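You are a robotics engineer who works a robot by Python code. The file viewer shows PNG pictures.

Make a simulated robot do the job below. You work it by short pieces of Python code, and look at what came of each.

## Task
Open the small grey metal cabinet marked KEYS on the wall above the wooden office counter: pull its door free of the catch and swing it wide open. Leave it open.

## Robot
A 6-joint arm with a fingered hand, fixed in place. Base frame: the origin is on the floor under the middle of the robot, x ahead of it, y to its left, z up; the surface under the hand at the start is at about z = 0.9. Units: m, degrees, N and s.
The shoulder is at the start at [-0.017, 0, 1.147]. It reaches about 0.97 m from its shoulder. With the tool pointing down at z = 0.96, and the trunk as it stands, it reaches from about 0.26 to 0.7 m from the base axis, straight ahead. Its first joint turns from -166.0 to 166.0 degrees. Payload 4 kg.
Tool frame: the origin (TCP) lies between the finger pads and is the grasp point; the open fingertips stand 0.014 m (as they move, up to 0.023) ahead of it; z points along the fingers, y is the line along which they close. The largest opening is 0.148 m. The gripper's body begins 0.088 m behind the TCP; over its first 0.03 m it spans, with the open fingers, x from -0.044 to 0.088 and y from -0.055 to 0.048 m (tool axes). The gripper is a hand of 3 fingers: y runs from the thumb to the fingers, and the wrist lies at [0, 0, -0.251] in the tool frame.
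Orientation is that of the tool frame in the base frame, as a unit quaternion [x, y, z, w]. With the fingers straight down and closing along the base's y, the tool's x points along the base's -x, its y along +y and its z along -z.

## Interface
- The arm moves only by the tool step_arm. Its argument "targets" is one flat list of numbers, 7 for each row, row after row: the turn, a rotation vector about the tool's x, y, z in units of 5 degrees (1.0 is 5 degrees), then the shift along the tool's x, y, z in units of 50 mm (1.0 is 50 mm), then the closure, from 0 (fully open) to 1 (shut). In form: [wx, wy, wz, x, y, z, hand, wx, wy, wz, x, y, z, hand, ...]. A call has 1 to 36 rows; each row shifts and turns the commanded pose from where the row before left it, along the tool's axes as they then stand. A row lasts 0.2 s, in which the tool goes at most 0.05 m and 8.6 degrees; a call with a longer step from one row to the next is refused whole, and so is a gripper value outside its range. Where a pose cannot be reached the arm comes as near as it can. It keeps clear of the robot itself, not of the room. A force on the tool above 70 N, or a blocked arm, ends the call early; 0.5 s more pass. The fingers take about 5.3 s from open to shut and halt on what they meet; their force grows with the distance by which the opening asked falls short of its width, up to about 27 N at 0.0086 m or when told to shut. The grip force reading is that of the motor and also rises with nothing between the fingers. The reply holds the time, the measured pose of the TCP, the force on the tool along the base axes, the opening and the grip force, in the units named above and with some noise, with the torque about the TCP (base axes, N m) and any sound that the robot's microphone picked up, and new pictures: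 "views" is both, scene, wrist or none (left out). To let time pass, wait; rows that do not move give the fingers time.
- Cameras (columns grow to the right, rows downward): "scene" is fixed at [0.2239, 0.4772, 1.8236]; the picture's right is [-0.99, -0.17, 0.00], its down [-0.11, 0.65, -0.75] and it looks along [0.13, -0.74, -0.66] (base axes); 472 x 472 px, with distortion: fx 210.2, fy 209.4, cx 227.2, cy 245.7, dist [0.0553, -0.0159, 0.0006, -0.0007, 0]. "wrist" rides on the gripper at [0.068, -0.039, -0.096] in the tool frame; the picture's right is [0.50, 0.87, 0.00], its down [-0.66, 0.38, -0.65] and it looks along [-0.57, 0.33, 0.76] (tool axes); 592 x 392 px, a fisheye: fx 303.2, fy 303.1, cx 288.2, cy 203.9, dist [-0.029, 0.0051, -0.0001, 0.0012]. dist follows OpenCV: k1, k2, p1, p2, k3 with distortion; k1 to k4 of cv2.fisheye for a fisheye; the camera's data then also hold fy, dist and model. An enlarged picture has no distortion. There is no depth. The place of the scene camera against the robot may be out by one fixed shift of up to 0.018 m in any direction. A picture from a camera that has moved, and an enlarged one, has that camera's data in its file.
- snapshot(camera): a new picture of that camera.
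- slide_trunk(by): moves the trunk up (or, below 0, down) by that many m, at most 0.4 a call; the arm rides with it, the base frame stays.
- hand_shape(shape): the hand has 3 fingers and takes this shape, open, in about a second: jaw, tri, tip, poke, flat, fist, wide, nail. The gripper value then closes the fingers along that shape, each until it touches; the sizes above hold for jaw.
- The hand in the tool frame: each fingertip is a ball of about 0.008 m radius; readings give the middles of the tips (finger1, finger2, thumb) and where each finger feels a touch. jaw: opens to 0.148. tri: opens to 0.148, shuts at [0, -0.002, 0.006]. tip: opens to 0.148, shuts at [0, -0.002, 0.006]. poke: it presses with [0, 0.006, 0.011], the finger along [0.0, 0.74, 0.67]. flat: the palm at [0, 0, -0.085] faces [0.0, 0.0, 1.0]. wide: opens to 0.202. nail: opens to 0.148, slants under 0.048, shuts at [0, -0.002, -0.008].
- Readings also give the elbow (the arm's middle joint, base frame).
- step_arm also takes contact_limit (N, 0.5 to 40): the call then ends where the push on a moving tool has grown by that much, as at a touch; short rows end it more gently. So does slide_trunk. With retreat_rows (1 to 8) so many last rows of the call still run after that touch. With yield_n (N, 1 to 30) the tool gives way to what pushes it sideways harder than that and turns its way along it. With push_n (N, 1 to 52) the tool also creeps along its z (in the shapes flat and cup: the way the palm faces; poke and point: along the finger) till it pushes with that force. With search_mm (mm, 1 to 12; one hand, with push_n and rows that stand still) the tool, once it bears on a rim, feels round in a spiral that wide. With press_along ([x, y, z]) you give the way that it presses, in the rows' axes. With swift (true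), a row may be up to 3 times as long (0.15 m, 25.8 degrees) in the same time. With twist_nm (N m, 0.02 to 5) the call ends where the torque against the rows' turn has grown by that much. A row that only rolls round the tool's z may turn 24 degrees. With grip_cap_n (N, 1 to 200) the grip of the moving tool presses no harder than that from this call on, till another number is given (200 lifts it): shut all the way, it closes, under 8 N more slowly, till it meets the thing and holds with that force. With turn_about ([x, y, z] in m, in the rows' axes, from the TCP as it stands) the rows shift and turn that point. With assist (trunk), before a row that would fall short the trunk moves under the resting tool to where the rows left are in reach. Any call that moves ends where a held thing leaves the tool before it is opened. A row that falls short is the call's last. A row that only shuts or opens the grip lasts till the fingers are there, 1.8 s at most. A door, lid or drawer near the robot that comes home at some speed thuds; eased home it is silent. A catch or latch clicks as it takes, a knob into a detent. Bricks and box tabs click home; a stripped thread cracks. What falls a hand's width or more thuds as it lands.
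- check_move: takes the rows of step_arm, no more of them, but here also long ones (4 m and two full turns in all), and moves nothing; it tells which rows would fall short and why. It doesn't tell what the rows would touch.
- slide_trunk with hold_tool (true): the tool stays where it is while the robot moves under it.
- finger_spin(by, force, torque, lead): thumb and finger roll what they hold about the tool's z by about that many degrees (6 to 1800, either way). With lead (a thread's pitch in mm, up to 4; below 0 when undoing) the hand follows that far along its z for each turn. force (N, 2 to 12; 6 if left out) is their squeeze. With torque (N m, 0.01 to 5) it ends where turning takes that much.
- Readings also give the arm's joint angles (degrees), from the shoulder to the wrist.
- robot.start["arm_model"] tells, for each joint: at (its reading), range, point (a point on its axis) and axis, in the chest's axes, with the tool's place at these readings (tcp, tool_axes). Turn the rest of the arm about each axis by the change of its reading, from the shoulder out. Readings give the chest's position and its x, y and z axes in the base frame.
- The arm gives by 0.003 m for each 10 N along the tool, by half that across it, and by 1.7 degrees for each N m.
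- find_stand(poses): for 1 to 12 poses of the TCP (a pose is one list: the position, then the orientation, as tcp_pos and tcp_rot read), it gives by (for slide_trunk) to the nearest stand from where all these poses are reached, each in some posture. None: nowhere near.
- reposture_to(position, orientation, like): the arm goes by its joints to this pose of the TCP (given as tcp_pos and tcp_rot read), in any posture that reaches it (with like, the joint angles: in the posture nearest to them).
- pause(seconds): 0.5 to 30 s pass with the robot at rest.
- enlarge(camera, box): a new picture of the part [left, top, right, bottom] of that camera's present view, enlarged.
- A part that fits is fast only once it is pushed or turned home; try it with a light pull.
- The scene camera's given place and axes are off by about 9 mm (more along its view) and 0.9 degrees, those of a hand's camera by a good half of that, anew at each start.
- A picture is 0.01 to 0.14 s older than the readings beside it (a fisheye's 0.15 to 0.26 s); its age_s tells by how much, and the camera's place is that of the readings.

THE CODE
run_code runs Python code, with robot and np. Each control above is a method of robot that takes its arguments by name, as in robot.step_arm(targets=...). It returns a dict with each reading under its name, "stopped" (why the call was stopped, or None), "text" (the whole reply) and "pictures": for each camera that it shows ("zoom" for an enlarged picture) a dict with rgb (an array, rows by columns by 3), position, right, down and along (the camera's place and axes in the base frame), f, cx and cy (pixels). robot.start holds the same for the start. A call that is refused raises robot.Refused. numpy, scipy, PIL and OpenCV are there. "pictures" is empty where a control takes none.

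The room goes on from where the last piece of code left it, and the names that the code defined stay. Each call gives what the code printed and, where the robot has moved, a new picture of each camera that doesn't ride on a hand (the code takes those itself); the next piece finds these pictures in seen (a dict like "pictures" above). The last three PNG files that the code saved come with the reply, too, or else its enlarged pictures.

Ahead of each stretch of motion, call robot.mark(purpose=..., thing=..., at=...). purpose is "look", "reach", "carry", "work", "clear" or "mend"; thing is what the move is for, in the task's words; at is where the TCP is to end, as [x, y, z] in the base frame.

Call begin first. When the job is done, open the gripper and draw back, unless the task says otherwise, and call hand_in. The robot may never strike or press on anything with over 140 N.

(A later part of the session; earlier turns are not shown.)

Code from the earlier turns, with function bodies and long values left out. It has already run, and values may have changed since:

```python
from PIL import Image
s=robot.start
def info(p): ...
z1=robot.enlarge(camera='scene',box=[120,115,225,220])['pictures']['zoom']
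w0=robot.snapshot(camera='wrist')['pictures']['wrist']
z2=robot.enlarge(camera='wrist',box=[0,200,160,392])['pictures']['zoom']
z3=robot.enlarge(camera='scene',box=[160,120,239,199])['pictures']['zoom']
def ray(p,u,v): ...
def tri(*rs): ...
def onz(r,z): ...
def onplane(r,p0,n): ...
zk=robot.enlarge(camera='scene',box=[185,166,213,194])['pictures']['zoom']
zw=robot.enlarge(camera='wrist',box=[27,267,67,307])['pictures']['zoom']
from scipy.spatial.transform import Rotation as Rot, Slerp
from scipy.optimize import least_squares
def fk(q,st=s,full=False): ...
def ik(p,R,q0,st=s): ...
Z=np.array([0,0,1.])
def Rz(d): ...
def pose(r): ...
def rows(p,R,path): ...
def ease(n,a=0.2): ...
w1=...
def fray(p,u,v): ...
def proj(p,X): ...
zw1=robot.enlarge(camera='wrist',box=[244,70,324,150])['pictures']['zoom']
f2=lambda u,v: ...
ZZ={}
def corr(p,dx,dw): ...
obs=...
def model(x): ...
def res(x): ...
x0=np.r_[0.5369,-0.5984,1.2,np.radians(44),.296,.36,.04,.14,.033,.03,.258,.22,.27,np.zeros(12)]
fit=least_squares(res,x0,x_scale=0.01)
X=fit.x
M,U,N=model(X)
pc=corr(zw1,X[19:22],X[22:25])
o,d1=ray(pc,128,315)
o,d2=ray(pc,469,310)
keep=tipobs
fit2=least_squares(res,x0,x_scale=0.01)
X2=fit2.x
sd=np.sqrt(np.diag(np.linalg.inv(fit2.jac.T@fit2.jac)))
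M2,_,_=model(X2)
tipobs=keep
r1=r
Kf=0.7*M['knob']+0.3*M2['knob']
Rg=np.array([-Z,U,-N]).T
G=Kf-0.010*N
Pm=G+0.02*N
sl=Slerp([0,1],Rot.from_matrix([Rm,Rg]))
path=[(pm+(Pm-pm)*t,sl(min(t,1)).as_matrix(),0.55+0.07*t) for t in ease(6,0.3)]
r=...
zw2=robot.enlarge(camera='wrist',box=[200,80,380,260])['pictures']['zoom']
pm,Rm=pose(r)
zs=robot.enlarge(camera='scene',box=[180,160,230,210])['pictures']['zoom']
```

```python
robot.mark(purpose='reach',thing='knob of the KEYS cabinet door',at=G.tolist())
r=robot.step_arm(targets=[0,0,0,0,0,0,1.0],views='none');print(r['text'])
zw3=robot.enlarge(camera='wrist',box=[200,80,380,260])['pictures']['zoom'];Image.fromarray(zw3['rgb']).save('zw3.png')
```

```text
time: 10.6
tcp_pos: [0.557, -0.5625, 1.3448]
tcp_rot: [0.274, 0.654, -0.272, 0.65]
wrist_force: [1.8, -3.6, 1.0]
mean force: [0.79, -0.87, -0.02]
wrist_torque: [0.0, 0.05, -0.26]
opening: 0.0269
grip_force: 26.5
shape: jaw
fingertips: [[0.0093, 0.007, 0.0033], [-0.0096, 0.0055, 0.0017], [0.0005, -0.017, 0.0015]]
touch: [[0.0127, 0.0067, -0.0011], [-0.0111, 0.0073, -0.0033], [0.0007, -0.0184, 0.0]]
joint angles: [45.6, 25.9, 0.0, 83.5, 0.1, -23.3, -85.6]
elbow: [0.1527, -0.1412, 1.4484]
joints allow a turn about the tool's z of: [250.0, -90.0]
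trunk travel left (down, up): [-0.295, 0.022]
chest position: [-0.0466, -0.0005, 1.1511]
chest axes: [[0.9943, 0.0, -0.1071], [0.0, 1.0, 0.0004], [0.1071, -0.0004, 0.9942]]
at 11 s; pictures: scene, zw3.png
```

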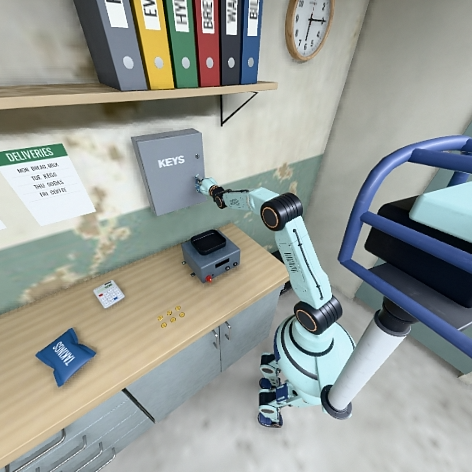

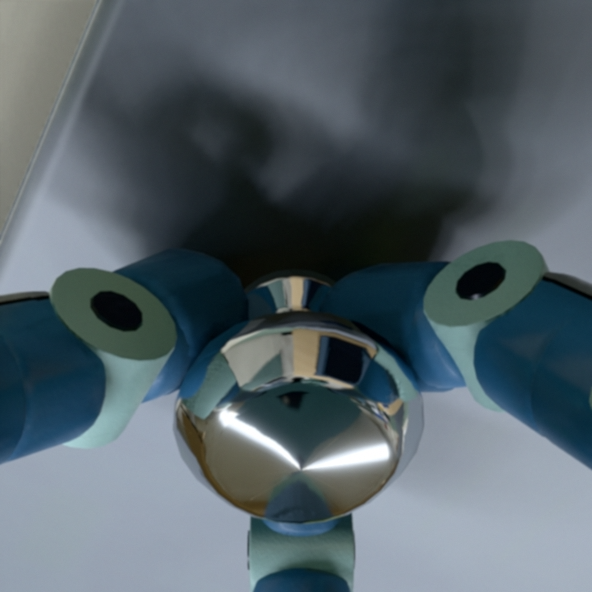

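```python
H=0.7*M['BL']+0.3*M2['BL']-0.004*N;H[2]=G[2]
Pg,Rg0=pose(r);rg=r
def arc(th): return H+Rz(-th)@(Pg-H),Rz(-th)@Rg0
robot.mark(purpose='work',thing='door of the KEYS cabinet',at=arc(8)[0].tolist())
path=[(*arc(t),1.0) for t in np.linspace(1,8,8)]
r=robot.step_arm(targets=rows(Pg,Rg0,path),contact_limit=35,views='none');print(r['text']);print(arc(8)[0])
zs=robot.enlarge(camera='scene',box=[120,115,240,235])['pictures']['zoom'];Image.fromarray(zs['rgb']).save('zs.png')
zw3=robot.enlarge(camera='wrist',box=[200,80,380,260])['pictures']['zoom'];Image.fromarray(zw3['rgb']).save('zw3.png')
```

```text
time: 12.6
tcp_pos: [0.5362, -0.5309, 1.3458]
tcp_rot: [0.322, 0.631, -0.318, 0.63]
wrist_force: [-0.8, -2.7, 1.9]
wrist_torque: [-0.01, 0.06, -0.37]
opening: 0.0272
grip_force: 27.0
shape: jaw
fingertips: [[0.0093, 0.007, 0.0033], [-0.0096, 0.0055, 0.0017], [0.0005, -0.017, 0.0015]]
touch: [[0.0119, 0.0071, -0.001], [-0.0108, 0.0061, -0.0026], [-0.0001, -0.0183, 0.0006]]
joint angles: [40.8, 21.0, 0.0, 91.2, 28.4, -28.7, -111.0]
elbow: [0.1459, -0.1117, 1.467]
joints allow a turn about the tool's z of: [280.0, -60.0]
trunk travel left (down, up): [-0.295, 0.022]
chest position: [-0.0472, -0.0003, 1.1511]
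chest axes: [[0.9943, 0.0, -0.1066], [0.0, 1.0, 0.0001], [0.1066, -0.0001, 0.9943]]
[ 0.5365 -0.5332  1.3448]
at 13 s; pictures: scene, zs.png, zw3.png
```

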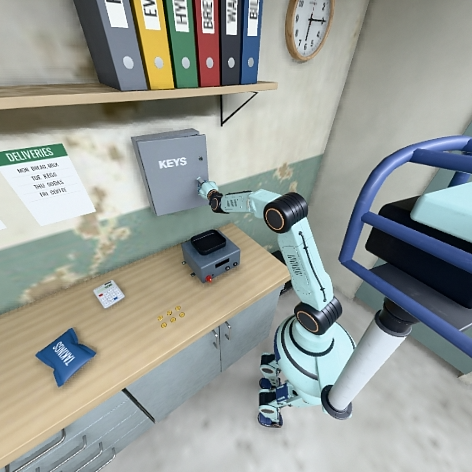

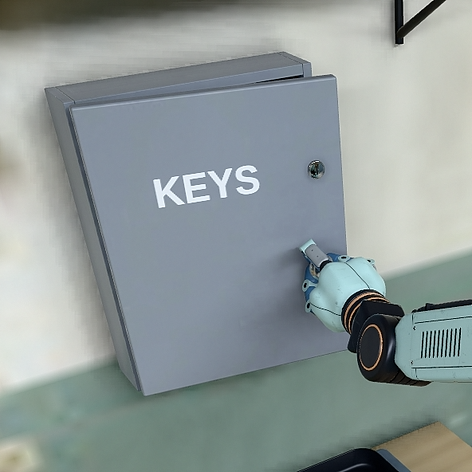

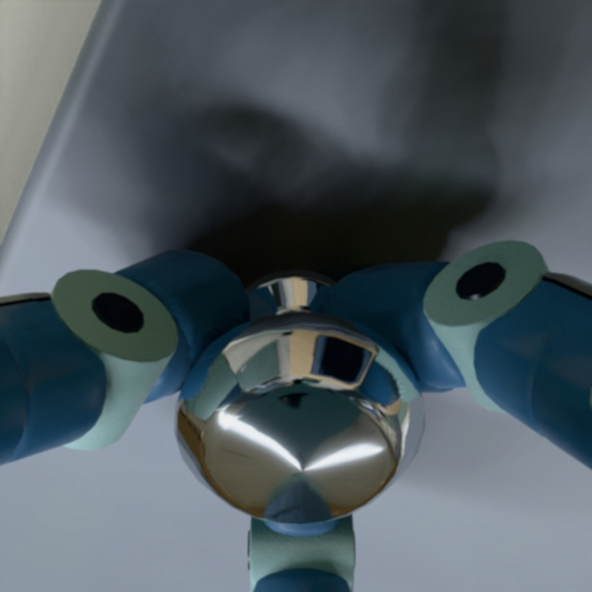

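```python
robot.mark(purpose='work',thing='door of the KEYS cabinet',at=arc(52)[0].tolist())
path=[(*arc(8+44*t),1.0) for t in ease(18)]
T=rows(*arc(8),path)
c=robot.check_move(targets=T)['text'];print(c)
if c.startswith('every row is in reach'):
    r=robot.step_arm(targets=T,yield_n=7,views='none');print(r['text']);print(arc(52)[0])
    pm,Rm=pose(r);print(Rot.from_matrix(Rm@Rg0.T).as_rotvec(degrees=True))
    zs=robot.enlarge(camera='scene',box=[110,115,250,255])['pictures']['zoom'];Image.fromarray(zs['rgb']).resize((944,944),Image.LANCZOS).save('zs.png')
    w2=robot.snapshot(camera='wrist')['pictures']['wrist'];Image.fromarray(w2['rgb']).resize((1184,784),Image.LANCZOS).save('w2.png')
```

```text
every row is in reach
fingertips at the last pose, as now bent (base frame): [[0.513, -0.345, 1.335], [0.512, -0.344, 1.354], [0.489, -0.341, 1.345]]
time: 16.6
tcp_pos: [0.5025, -0.3421, 1.3449]
tcp_rot: [0.535, 0.467, -0.53, 0.464]
wrist_force: [-5.9, -0.3, 0.5]
wrist_torque: [-0.07, 0.01, -0.52]
opening: 0.0272
grip_force: 27.4
shape: jaw
fingertips: [[0.0093, 0.007, 0.0033], [-0.0096, 0.0055, 0.0017], [0.0008, -0.0169, 0.0005]]
touch: [[0.013, 0.0077, -0.0021], [-0.011, 0.0061, -0.0024], [-0.0013, -0.0182, 0.0021]]
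joint angles: [10.0, 25.7, 0.0, 81.1, 90.6, -87.5, -157.1]
elbow: [0.2129, -0.0345, 1.4449]
joints allow a turn about the tool's z of: [320.0, -10.0]
trunk travel left (down, up): [-0.295, 0.022]
chest position: [-0.0469, 0.0001, 1.1502]
chest axes: [[0.9944, 0.0, -0.106], [0.0, 1.0, 0.0001], [0.106, -0.0001, 0.9944]]
[ 0.5064 -0.3434  1.3448]
[  0.1208  -0.0244 -52.2424]
at 17 s; pictures: scene, zs.png, w2.png
```

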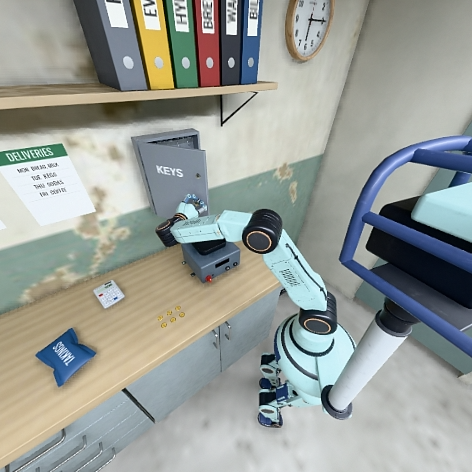

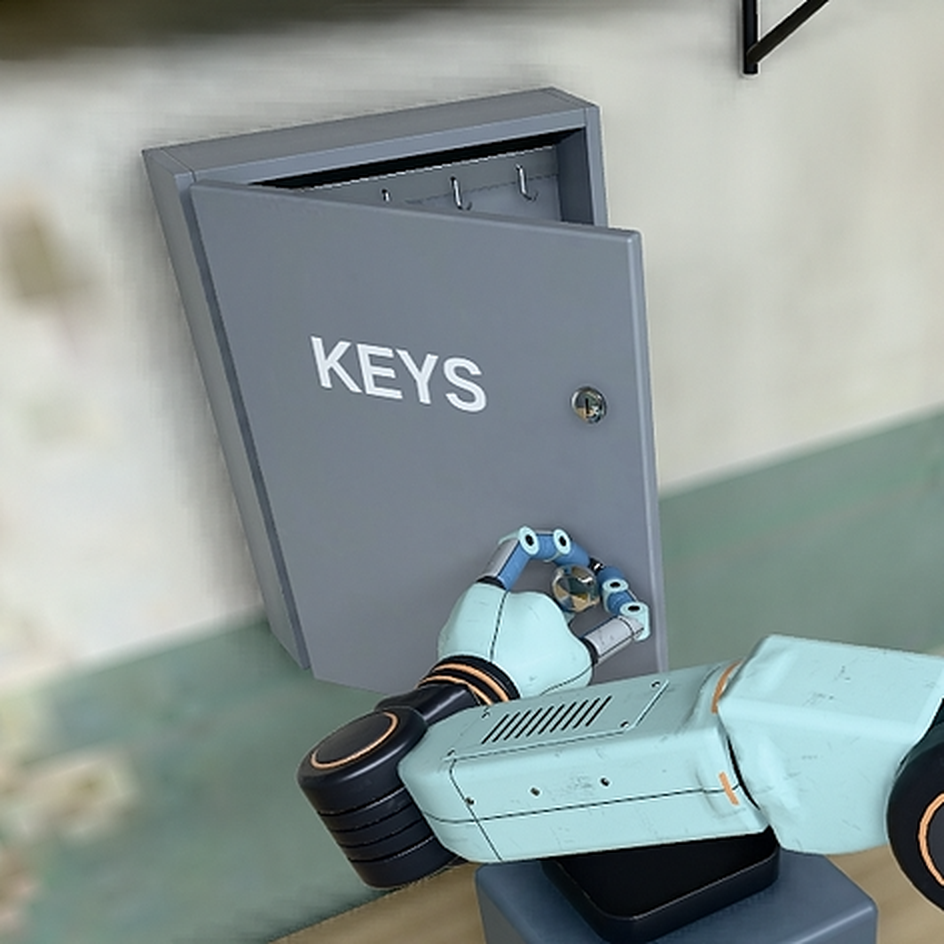

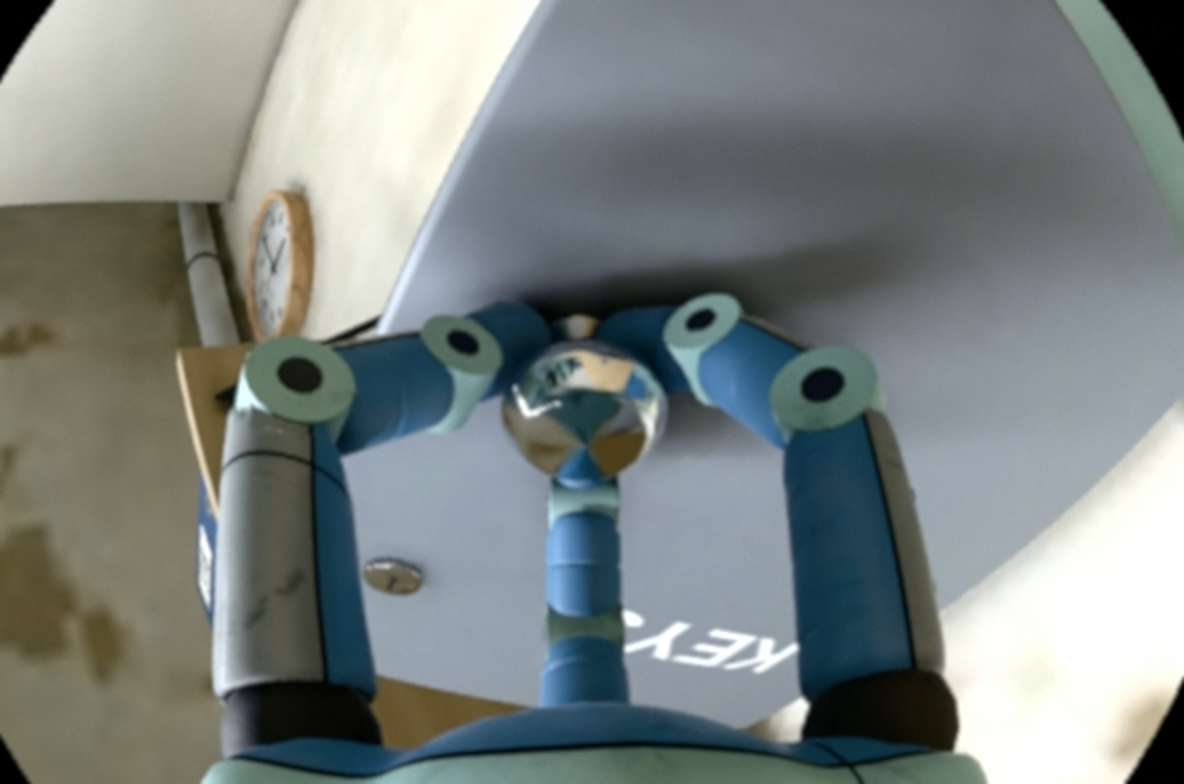

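```python
r52=r;P52,R52=pose(r)
Rr=Rz(-52.2)[:2,:2]
H2=np.r_[np.linalg.solve(np.eye(2)-Rr,P52[:2]-Rr@Pg[:2]),P52[2]];print('hinge',H2,M['BL'])
sc=lambda p:corr(p,X[13:16],X[16:19]); wc=lambda p:corr(p,X[19:22],X[22:25])
for uv in [(632,238),(640,231),(192,188),(192,182)]:
    x=onz(ray(sc(zs),(uv[0]-.5)/2,(uv[1]-.5)/2),M['TR'][2]);d=x-H2;print(uv,x,np.hypot(*d[:2]),224.75-np.degrees(np.arctan2(d[1],d[0]))%360)
for w_,st,uvs in [(w0,s,[(113,120),(103,184),(147,358)]),(w1,r1,[(185.5,149),(113.5,183.5),(150,360)])]:
    p_,R_=pose(st)
    for uv in uvs:
        print(R_.T@(onplane(fray(wc(w_),*uv),p_+0.01*R_[:,0],R_[:,0])-p_))
```

```text
hinge [ 0.7547 -0.3967  1.3449] [ 0.7527 -0.399   1.206 ]
(632, 238) [ 0.458  -0.3456  1.5633] 0.3010880243671419 54.50961907197504
(640, 231) [ 0.4566 -0.3585  1.5633] 0.30050507663538034 52.05257204844898
(192, 188) [ 0.7461 -0.3922  1.5633] 0.009678969309263446 72.58610608581702
(192, 182) [ 0.7522 -0.4039  1.5633] 0.007660652136749345 -26.117523143779238
[ 0.01   -0.0759 -0.0187]
[ 0.01   -0.0638 -0.0483]
[ 0.01   -0.0378 -0.0885]
[ 0.01   -0.0464 -0.0155]
[ 0.01   -0.0609 -0.0439]
[ 0.01   -0.0372 -0.0857]
at 17 s; pictures: none, as the robot has not moved
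```

```python
H2=np.array([0.7547,-0.3967,P52[2]])
n52=-R52[:,2].copy();n52[2]=0;n52/=np.linalg.norm(n52);a52=np.cross(n52,Z)
Kn=H2+Rz(-52.2)@(Kf-H2);print('knob face in tool',R52.T@(Kn-P52))
E0=np.r_[(0.7*M['BR']+0.3*M2['BR'])[:2],P52[2]]
def door(th): return H2+Rz(-th)@(E0-H2),Rz(-th)@U,Rz(-th)@N
E,A_,B_=door(52.2)
print('TCP in door frame',(P52-E)@A_,(P52-E)@B_)
print('edge seen',[( (onplane(f,E,B_)-E)@A_).round(4) for f in [fray(wc(w2),u/2,v/2) for u,v in [(550,5),(470,150),(392,318)]]])
def thumb(p,R,rho):
    k=(rho-0.04)/0.042
    J=np.array([[0,-rho,.006],[0,-.046-.03*k,-.018],[0,-.061-.003*k,-.047],[0,-.038,-.088]])
    pts=np.vstack([np.linspace(J[i],J[i+1],8) for i in range(3)]);rad=np.r_[np.linspace(.008,.009,8),np.linspace(.009,.011,8),[.011]*8]
    return p+pts@R.T,rad
def clear(p,R,rho,th):
    E,A,B=door(th);P,rad=thumb(p,R,rho);a=(P-E)@A;b=(P-E)@B
    d=np.hypot(np.minimum(a,0),np.maximum(b,0)+np.maximum(-0.013-b,0))-rad
    return round(d.min(),4),int(d.argmin()),round(a[0],4),round(b[0],4)
path=[];n=22
ph=70*ease(n,0.4)
for i in range(n):
    g=max(0.05,0.58-0.036*(i+1));rho=0.008+0.074*(1-g)
    t=(i+1)/n
    da=-0.014*np.sin(np.pi*t)**1.0-0.005*t; db=0.009*min(1,t*3)
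    p=P52+da*A_+db*B_;R=Rz(ph[i])@R52
    path.append((p,R,g));print(i,round(ph[i]),round(g,2),clear(p,R,rho-0.003,52.2))
piv=path
print(robot.check_move(targets=rows(P52,R52,piv))['text'])
q=np.array(r['joint angles'])
for p,R,g in piv[::3]:
    q,e=ik(p,R,q);print(q.round(0),round(e,3))
```

```text
knob face in tool [-0.0008  0.0024 -0.0109]
TCP in door frame 0.043242281250961426 0.021844383640250903
edge seen [np.float64(0.0003), np.float64(0.0004), np.float64(0.0004)]
0 0 0.54 (np.float64(0.009), 0, np.float64(0.0023), np.float64(0.017))
1 1 0.51 (np.float64(0.0098), 0, np.float64(-0.0025), np.float64(0.0176))
2 3 0.47 (np.float64(0.011), 0, np.float64(-0.007), np.float64(0.0176))
3 5 0.44 (np.float64(0.0124), 0, np.float64(-0.0113), np.float64(0.017))
4 8 0.4 (np.float64(0.0139), 0, np.float64(-0.0153), np.float64(0.0157))
5 11 0.36 (np.float64(0.0152), 0, np.float64(-0.0188), np.float64(0.0137))
6 15 0.33 (np.float64(0.0162), 0, np.float64(-0.0216), np.float64(0.0109))
7 19 0.29 (np.float64(0.0165), 0, np.float64(-0.0236), np.float64(0.0064))
8 24 0.26 (np.float64(0.0166), 0, np.float64(-0.0246), np.float64(0.0008))
9 30 0.22 (np.float64(0.0165), 0, np.float64(-0.0245), np.float64(-0.0053))
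10 35 0.18 (np.float64(0.0155), 0, np.float64(-0.0235), np.float64(-0.0114))
11 40 0.15 (np.float64(0.014), 0, np.float64(-0.0215), np.float64(-0.0176))
12 46 0.11 (np.float64(0.0134), 0, np.float64(-0.0185), np.float64(-0.0237))
13 51 0.08 (np.float64(0.0139), 1, np.float64(-0.0147), np.float64(-0.0296))
14 55 0.05 (np.float64(0.014), 2, np.float64(-0.0102), np.float64(-0.0343))
15 59 0.05 (np.float64(0.0126), 4, np.float64(-0.0047), np.float64(-0.0368))
16 62 0.05 (np.float64(0.0114), 5, np.float64(0.0005), np.float64(-0.0386))
17 65 0.05 (np.float64(0.0104), 6, np.float64(0.0052), np.float64(-0.0399))
18 67 0.05 (np.float64(0.0095), 7, np.float64(0.0093), np.float64(-0.0408))
19 69 0.05 (np.float64(0.0083), 9, np.float64(0.0128), np.float64(-0.0414))
20 70 0.05 (np.float64(0.0073), 9, np.float64(0.0157), np.float64(-0.0418))
21 70 0.05 (np.float64(0.0061), 10, np.float64(0.0179), np.float64(-0.0419))
every row is in reach
fingertips at the last pose, as now bent (base frame): [[0.507, -0.327, 1.334], [0.506, -0.327, 1.354], [0.495, -0.348, 1.344]]
[  10.   25.    0.   82.   90.  -87. -157.] 0.0
[  10.   21.    0.   89.   88.  -83. -154.] 0.0
[  10.   14.    0.  100.   82.  -74. -149.] 0.0
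[  14.    6.    0.  112.   69.  -59. -140.] 0.0
[  22.   -1.    0.  120.   46.  -44. -124.] 0.0
[ 31.  -3.   0. 124.  13. -36. -97.] 0.0
[ 37.  -2.   0. 123. -11. -36. -77.] 0.0
[ 39.  -1.   0. 122. -18. -37. -72.] 0.0
at 17 s; pictures: scene
```

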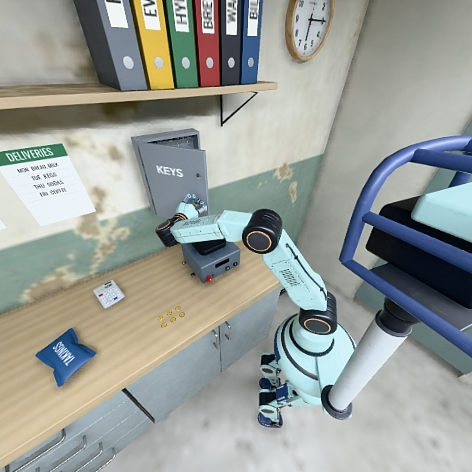

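```python
robot.mark(purpose='reach',thing='free edge of the KEYS cabinet door',at=piv[-1][0].tolist())
r=robot.step_arm(targets=[0,0,0,0,0,0,0.58],views='none');print(r['opening'],r['tcp_pos'],r['wrist_force'],r.get('touch'))
if r['opening']>0.052 and not r['stopped']:
    pm,Rm=pose(r)
    r=robot.step_arm(targets=rows(pm,Rm,piv),views='none');print(r['text']);print(piv[-1][0])
zs=robot.enlarge(camera='scene',box=[110,115,250,255])['pictures']['zoom'];Image.fromarray(zs['rgb']).resize((944,944),Image.LANCZOS).save('zs.png')
w3=robot.snapshot(camera='wrist')['pictures']['wrist'];Image.fromarray(w3['rgb']).resize((1184,784),Image.LANCZOS).save('w3.png')
```

```text
0.0644 [0.5015, -0.3428, 1.3455] [-4.4, 0.7, -0.8] [None, None, [0.0012, -0.0448, 0.0151]]
time: 23.8
tcp_pos: [0.5033, -0.3315, 1.3437]
tcp_rot: [0.161, 0.689, -0.162, 0.687]
wrist_force: [0.7, -0.5, 0.3]
wrist_torque: [-0.02, 0.02, 0.0]
opening: 0.1404
grip_force: 0.1
shape: jaw
fingertips: [[0.0686, 0.0388, 0.0061], [-0.0687, 0.0387, 0.0057], [0.0003, -0.079, 0.0054]]
joint angles: [38.9, -0.4, 0.0, 121.8, -20.1, -38.5, -70.2]
elbow: [0.0509, -0.0219, 1.515]
joints allow a turn about the tool's z of: [240.0, -100.0]
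trunk travel left (down, up): [-0.295, 0.022]
chest position: [-0.0471, 0.0009, 1.1505]
chest axes: [[0.9943, 0.0, -0.1068], [0.0, 1.0, 0.0001], [0.1068, -0.0001, 0.9943]]
[ 0.4987 -0.3325  1.3449]
at 24 s; pictures: scene, zs.png, w3.png
```

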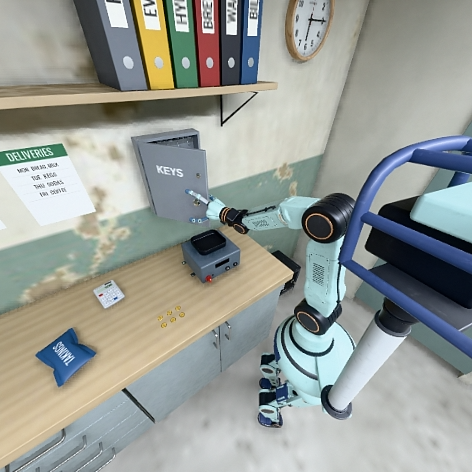

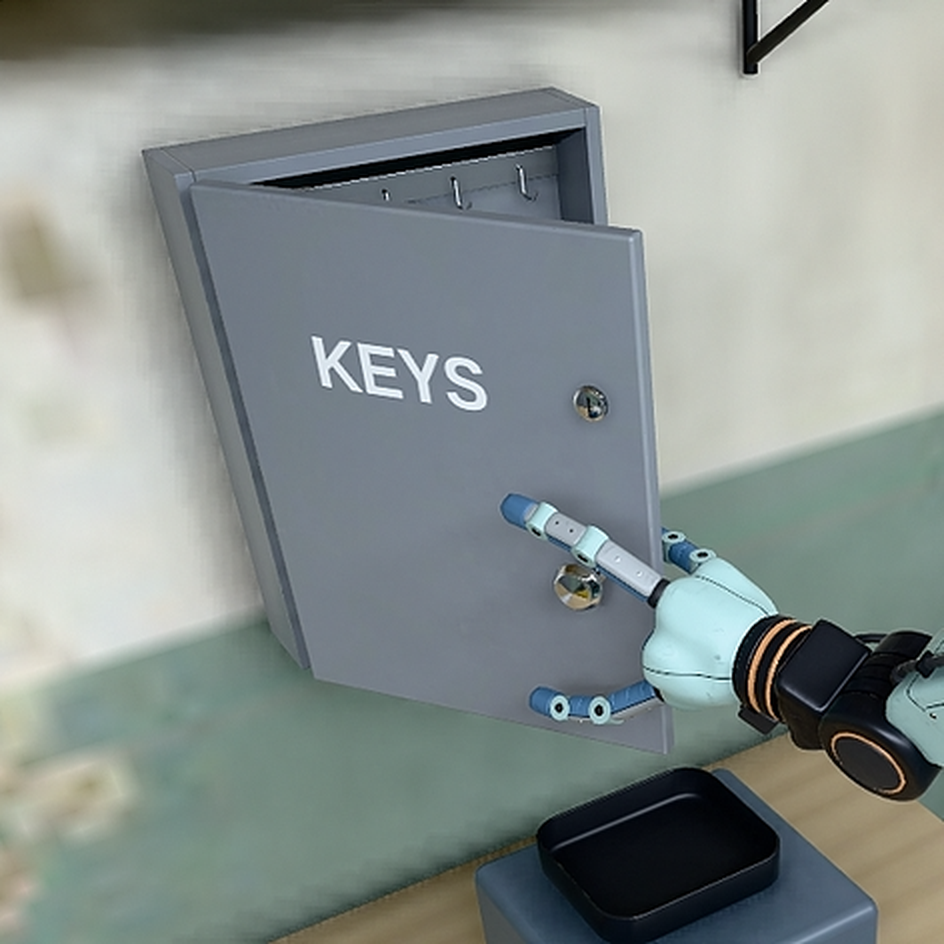

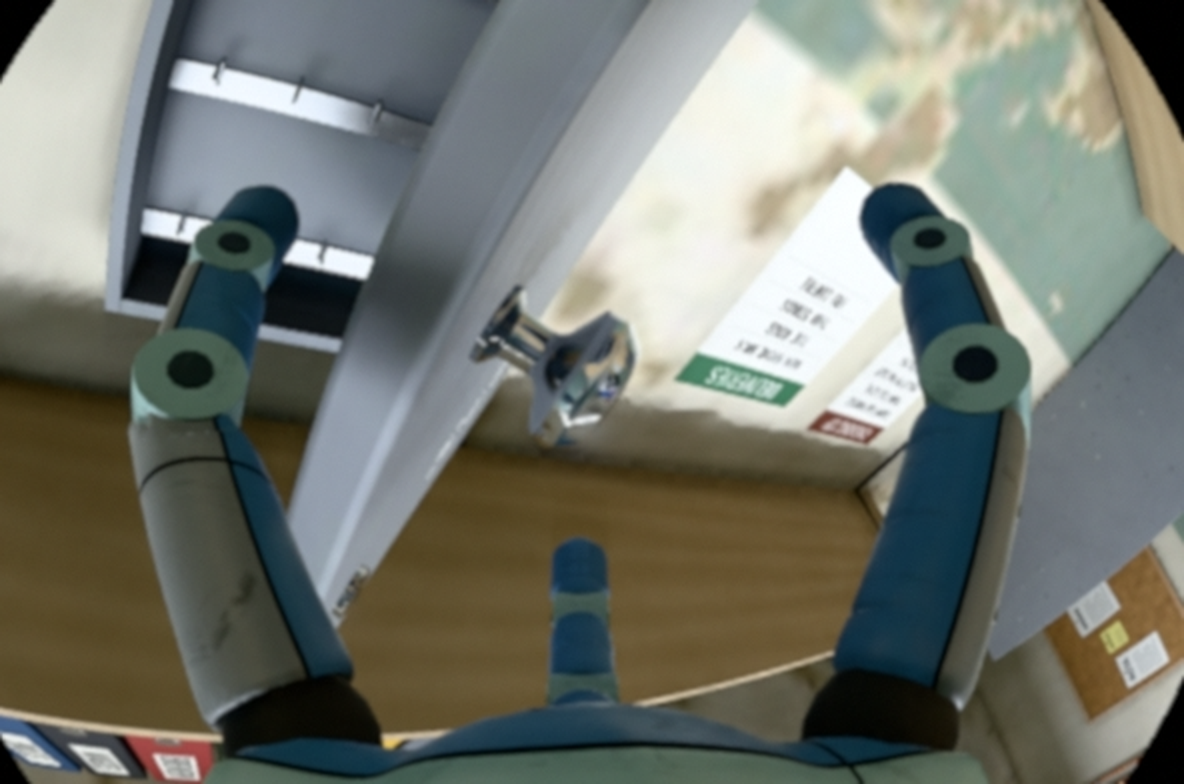

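```python
r3=r;P3,R3=pose(r)
# vertical edge lines from wrist views w2 and w3
def vplane(p,uvs):
    out=[]
    for u,v in uvs:
        o,d=fray(wc(p),u/2,v/2);out.append(np.degrees(np.arctan2(d[1],d[0])))
    return o,np.array(out)
for nm,uvs in dict(inner=[(495,5),(420,155),(340,355)],outer=[(648,5),(500,240),(360,500)],hinge=[(752,5),(600,225),(430,485)]).items():
    o,az=vplane(w3,uvs);d=np.array([np.cos(np.radians(az.mean())),np.sin(np.radians(az.mean())),0])
    x=onplane((o,d),E if nm!='hinge' else H2,A_);print(nm,az,((x-E)@B_).round(4))
print('grey thing',fray(w3,1000/2,640/2)[1],fray(w3,1170/2,255/2)[1])
print(clear(P3,R3,0.079,53))
from scipy.optimize import brentq
def push(th):
    R=Rz(-16*(th-53)/52)@R3;E_,A,B=door(th)
    base=E_+0.024*A-R@np.array([0,-0.079,0.006]);base[2]=P3[2]
    bs=np.arange(-0.06,-0.015,0.0002)
    for b in bs:
        if clear(base+b*B,R,0.079,th)[0]<=0: break
    return base+b*B,R
q=np.array(r['joint angles'])
for th in (53,60,70,80,90,100,110):
    p,R=push(th);q,e=ik(p,R,q);print(th,p,clear(p,R,0.079,th),q.round(0),round(e,3))
```

```text
inner [-31.5055 -31.3322 -31.2497] -0.0055
outer [-19.6739 -20.0524 -21.4782] 0.0097
hinge [-12.0805 -12.1519 -13.2044] -0.0065
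grey thing [0.6682 0.6816 0.2984] [ 0.8289  0.489  -0.2717]
(np.float64(0.0068), 12, np.float64(0.0233), np.float64(-0.0481))
53 [ 0.5052 -0.3232  1.3437] (np.float64(0.0), 11, np.float64(0.024), np.float64(-0.0396)) [ 38.  -1.   0. 122. -18. -38. -72.] 0.0
60 [ 0.511  -0.2869  1.3437] (np.float64(-0.0), 10, np.float64(0.024), np.float64(-0.036)) [ 30.  -3.   0. 125.  -3. -37. -85.] 0.0
70 [ 0.5275 -0.2372  1.3437] (np.float64(0.0), 9, np.float64(0.024), np.float64(-0.0314)) [  19.   -4.    0.  125.   21.  -38. -105.] 0.0
80 [ 0.5529 -0.1917  1.3437] (np.float64(0.0), 9, np.float64(0.024), np.float64(-0.0276)) [   8.   -2.    0.  122.   41.  -43. -121.] 0.0
90 [ 0.5865 -0.1515  1.3437] (np.float64(0.0), 7, np.float64(0.024), np.float64(-0.024)) [  -0.    4.    0.  115.   54.  -50. -132.] 0.0
100 [ 0.6267 -0.1181  1.3437] (np.float64(-0.0), 6, np.float64(0.024), np.float64(-0.021)) [  -6.   11.    0.  105.   63.  -55. -140.] 0.0
110 [ 0.6701 -0.0936  1.3437] (np.float64(0.0), 0, np.float64(0.024), np.float64(-0.021)) [  -9.   18.    0.   93.   70.  -59. -147.] 0.0
at 24 s; pictures: none, as the robot has not moved
```

```python
robot.mark(purpose='work',thing='door of the KEYS cabinet',at=push(105)[0].tolist())
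v=np.array([.6,1.1,1.6,2.1,2.4,2.6,2.6,2.6,2.6,2.6,2.6,2.4,2.1,1.8,1.5,1.2]);ths=51.6+np.cumsum(v)
path=[(*push(t),0.05) for t in ths]
path2=[(*push(t),0.05) for t in np.linspace(ths[-1],105,22)[1:]]
r=robot.step_arm(targets=rows(P3,R3,path),views='none');print(ths[-1],r['stopped'],r['tcp_pos'],r['wrist_force'],r.get('touch'))
if not r['stopped'] and np.linalg.norm(r['wrist_force'])<8:
    r=robot.step_arm(targets=rows(*path[-1][:2],path2),contact_limit=4,views='none');print(r['text'])
print(push(105)[0])
zs=robot.enlarge(camera='scene',box=[80,115,240,275])['pictures']['zoom'];Image.fromarray(zs['rgb']).resize((944,944),Image.LANCZOS).save('zs.png')
w4=robot.snapshot(camera='wrist')['pictures']['wrist'];Image.fromarray(w4['rgb']).resize((1184,784),Image.LANCZOS).save('w4.png')
```

```text
84.0 None [0.5656, -0.1749, 1.3436] [0.1, 0.9, 0.8] None
time: 32.8
tcp_pos: [0.6431, -0.1071, 1.3438]
tcp_rot: [0.256, 0.661, -0.256, 0.657]
wrist_force: [-4.8, -3.8, -0.1]
wrist_torque: [0.02, 0.01, -0.09]
opening: 0.1418
grip_force: 0.0
shape: jaw
fingertips: [[0.0686, 0.0388, 0.0061], [-0.0687, 0.0387, 0.0057], [0.0001, -0.0809, 0.0047]]
touch: [-, -, [-0.0003, -0.0755, 0.0075]]
joint angles: [-8.0, 14.0, 0.0, 100.3, 66.9, -56.9, -143.2]
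elbow: [0.1465, 0.0196, 1.4856]
joints allow a turn about the tool's z of: [310.0, -30.0]
trunk travel left (down, up): [-0.295, 0.022]
chest position: [-0.0479, -0.0007, 1.1495]
chest axes: [[0.9944, 0.0001, -0.1061], [0.0, 1.0, 0.0006], [0.1061, -0.0006, 0.9944]]
stopped in row 21: the force on the tool changed by as much as was asked; the commanded pose now lies on the row's line, as far along as the tool got
[ 0.6478 -0.105   1.3437]
at 33 s; pictures: scene, zs.png, w4.png
```

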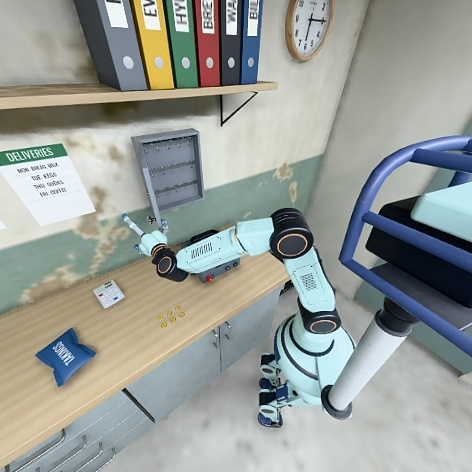

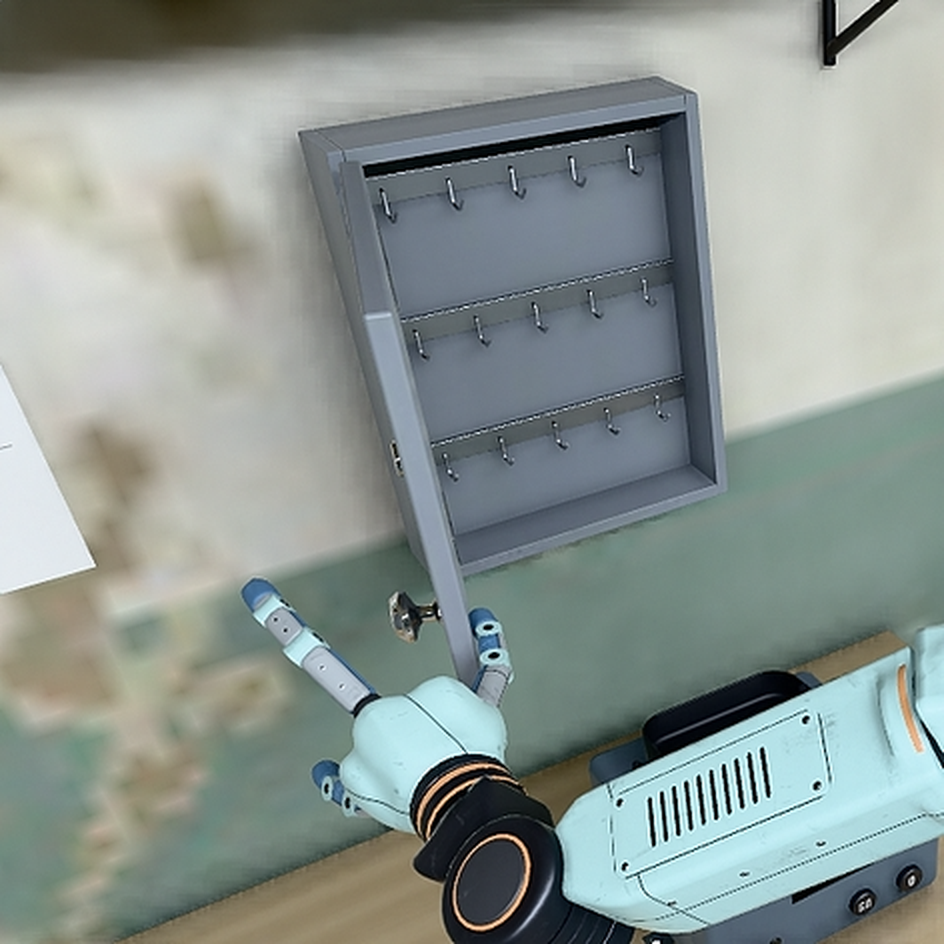

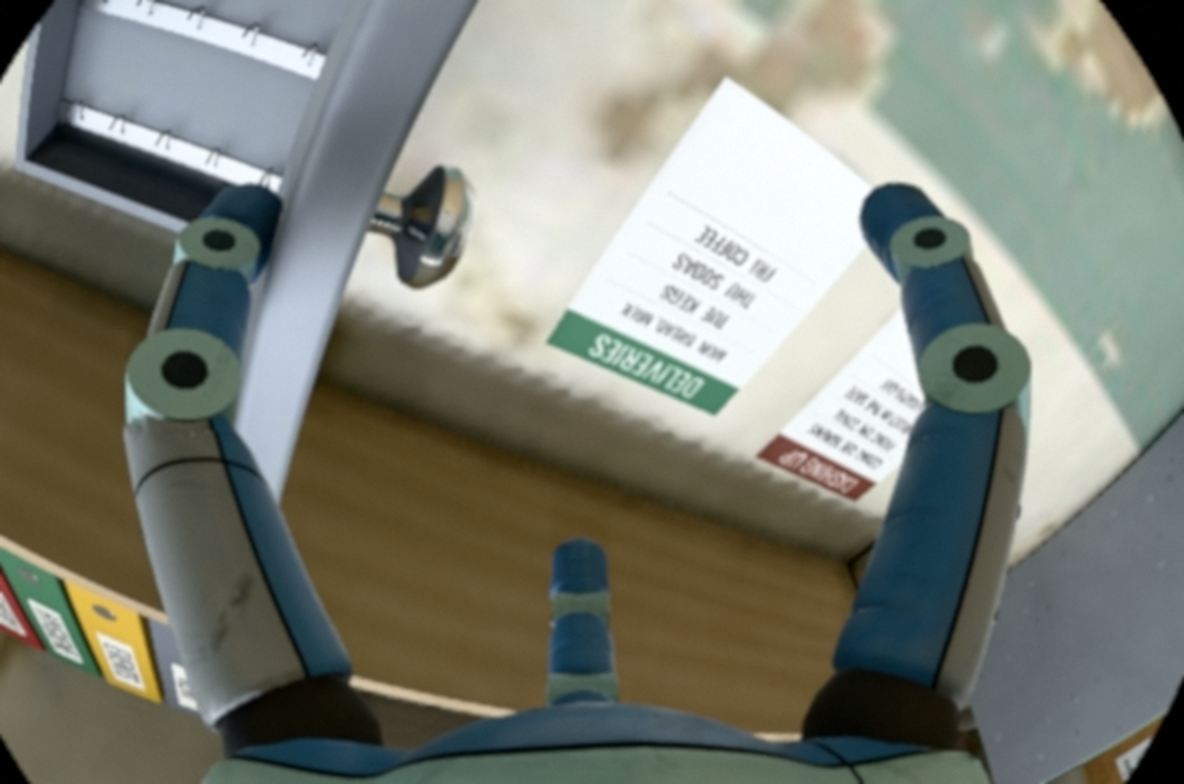

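```python
pm,Rm=pose(r);E_,A,B=door(104)
Pend=pm-0.14*Rm[:,2]
path=[(pm+(Pend-pm)*t,Rm,0.0) for t in ease(10,0.35)]
T=rows(pm,Rm,path);c=robot.check_move(targets=T)['text'];print(c)
if c.startswith('every row is in reach'):
    robot.mark(purpose='clear',thing='door of the KEYS cabinet',at=Pend.tolist())
    r=robot.step_arm(targets=T,views='none');print(r['text'])
zs=robot.enlarge(camera='scene',box=[80,115,240,275])['pictures']['zoom'];Image.fromarray(zs['rgb']).resize((944,944),Image.LANCZOS).save('zs.png')
w5=robot.snapshot(camera='wrist')['pictures']['wrist'];Image.fromarray(w5['rgb']).resize((1184,784),Image.LANCZOS).save('w5.png')
for th in (95,100,105,110):
    x=door(th)[0].copy();x[2]=M['TR'][2];print(th,proj(sc(zs),x)*2)
```

```text
every row is in reach
fingertips at the last pose, as now bent (base frame): [[0.573, 0.014, 1.276], [0.574, 0.014, 1.412], [0.492, -0.074, 1.344]]
time: 35.3
tcp_pos: [0.5426, -0.0105, 1.3445]
tcp_rot: [0.255, 0.661, -0.256, 0.658]
wrist_force: [-0.3, -0.2, 0.2]
wrist_torque: [0.02, 0.01, 0.0]
opening: 0.1476
grip_force: 0.1
shape: jaw
fingertips: [[0.0716, 0.0408, 0.0049], [-0.0716, 0.041, 0.0058], [0.0003, -0.0818, 0.0059]]
joint angles: [-24.2, 4.0, 0.0, 115.0, 74.3, -72.0, -143.6]
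elbow: [0.0823, 0.0258, 1.5103]
joints allow a turn about the tool's z of: [310.0, -20.0]
trunk travel left (down, up): [-0.295, 0.022]
chest position: [-0.0464, 0.0002, 1.1502]
chest axes: [[0.9943, 0.0, -0.1068], [0.0, 1.0, 0.0], [0.1068, 0.0, 0.9943]]
95 [456.8457 301.0332]
100 [408.1376 309.4504]
105 [357.457 316.596]
110 [305.4941 322.3195]
at 35 s; pictures: scene, zs.png, w5.png
```

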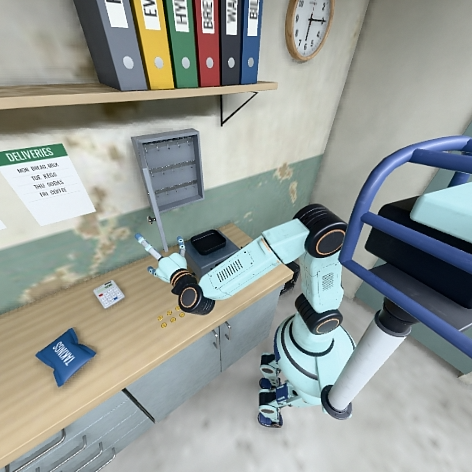

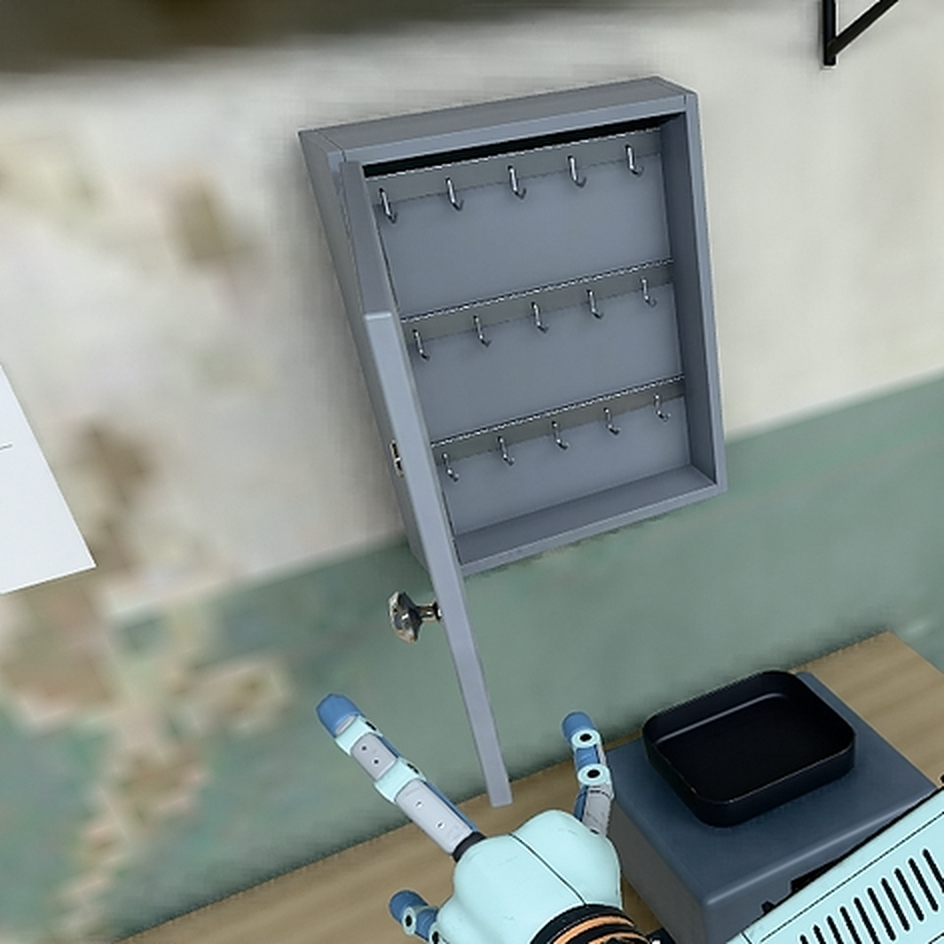

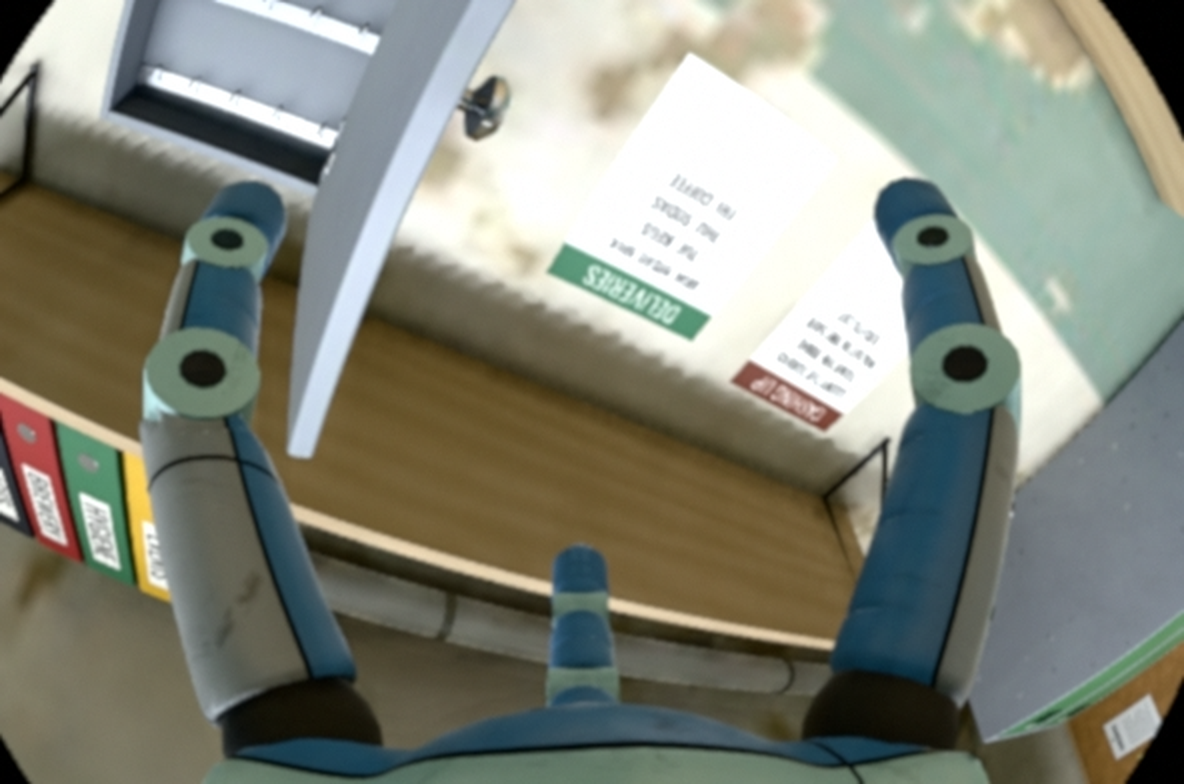

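Request:
hand_in()

```text
Handed in.
```

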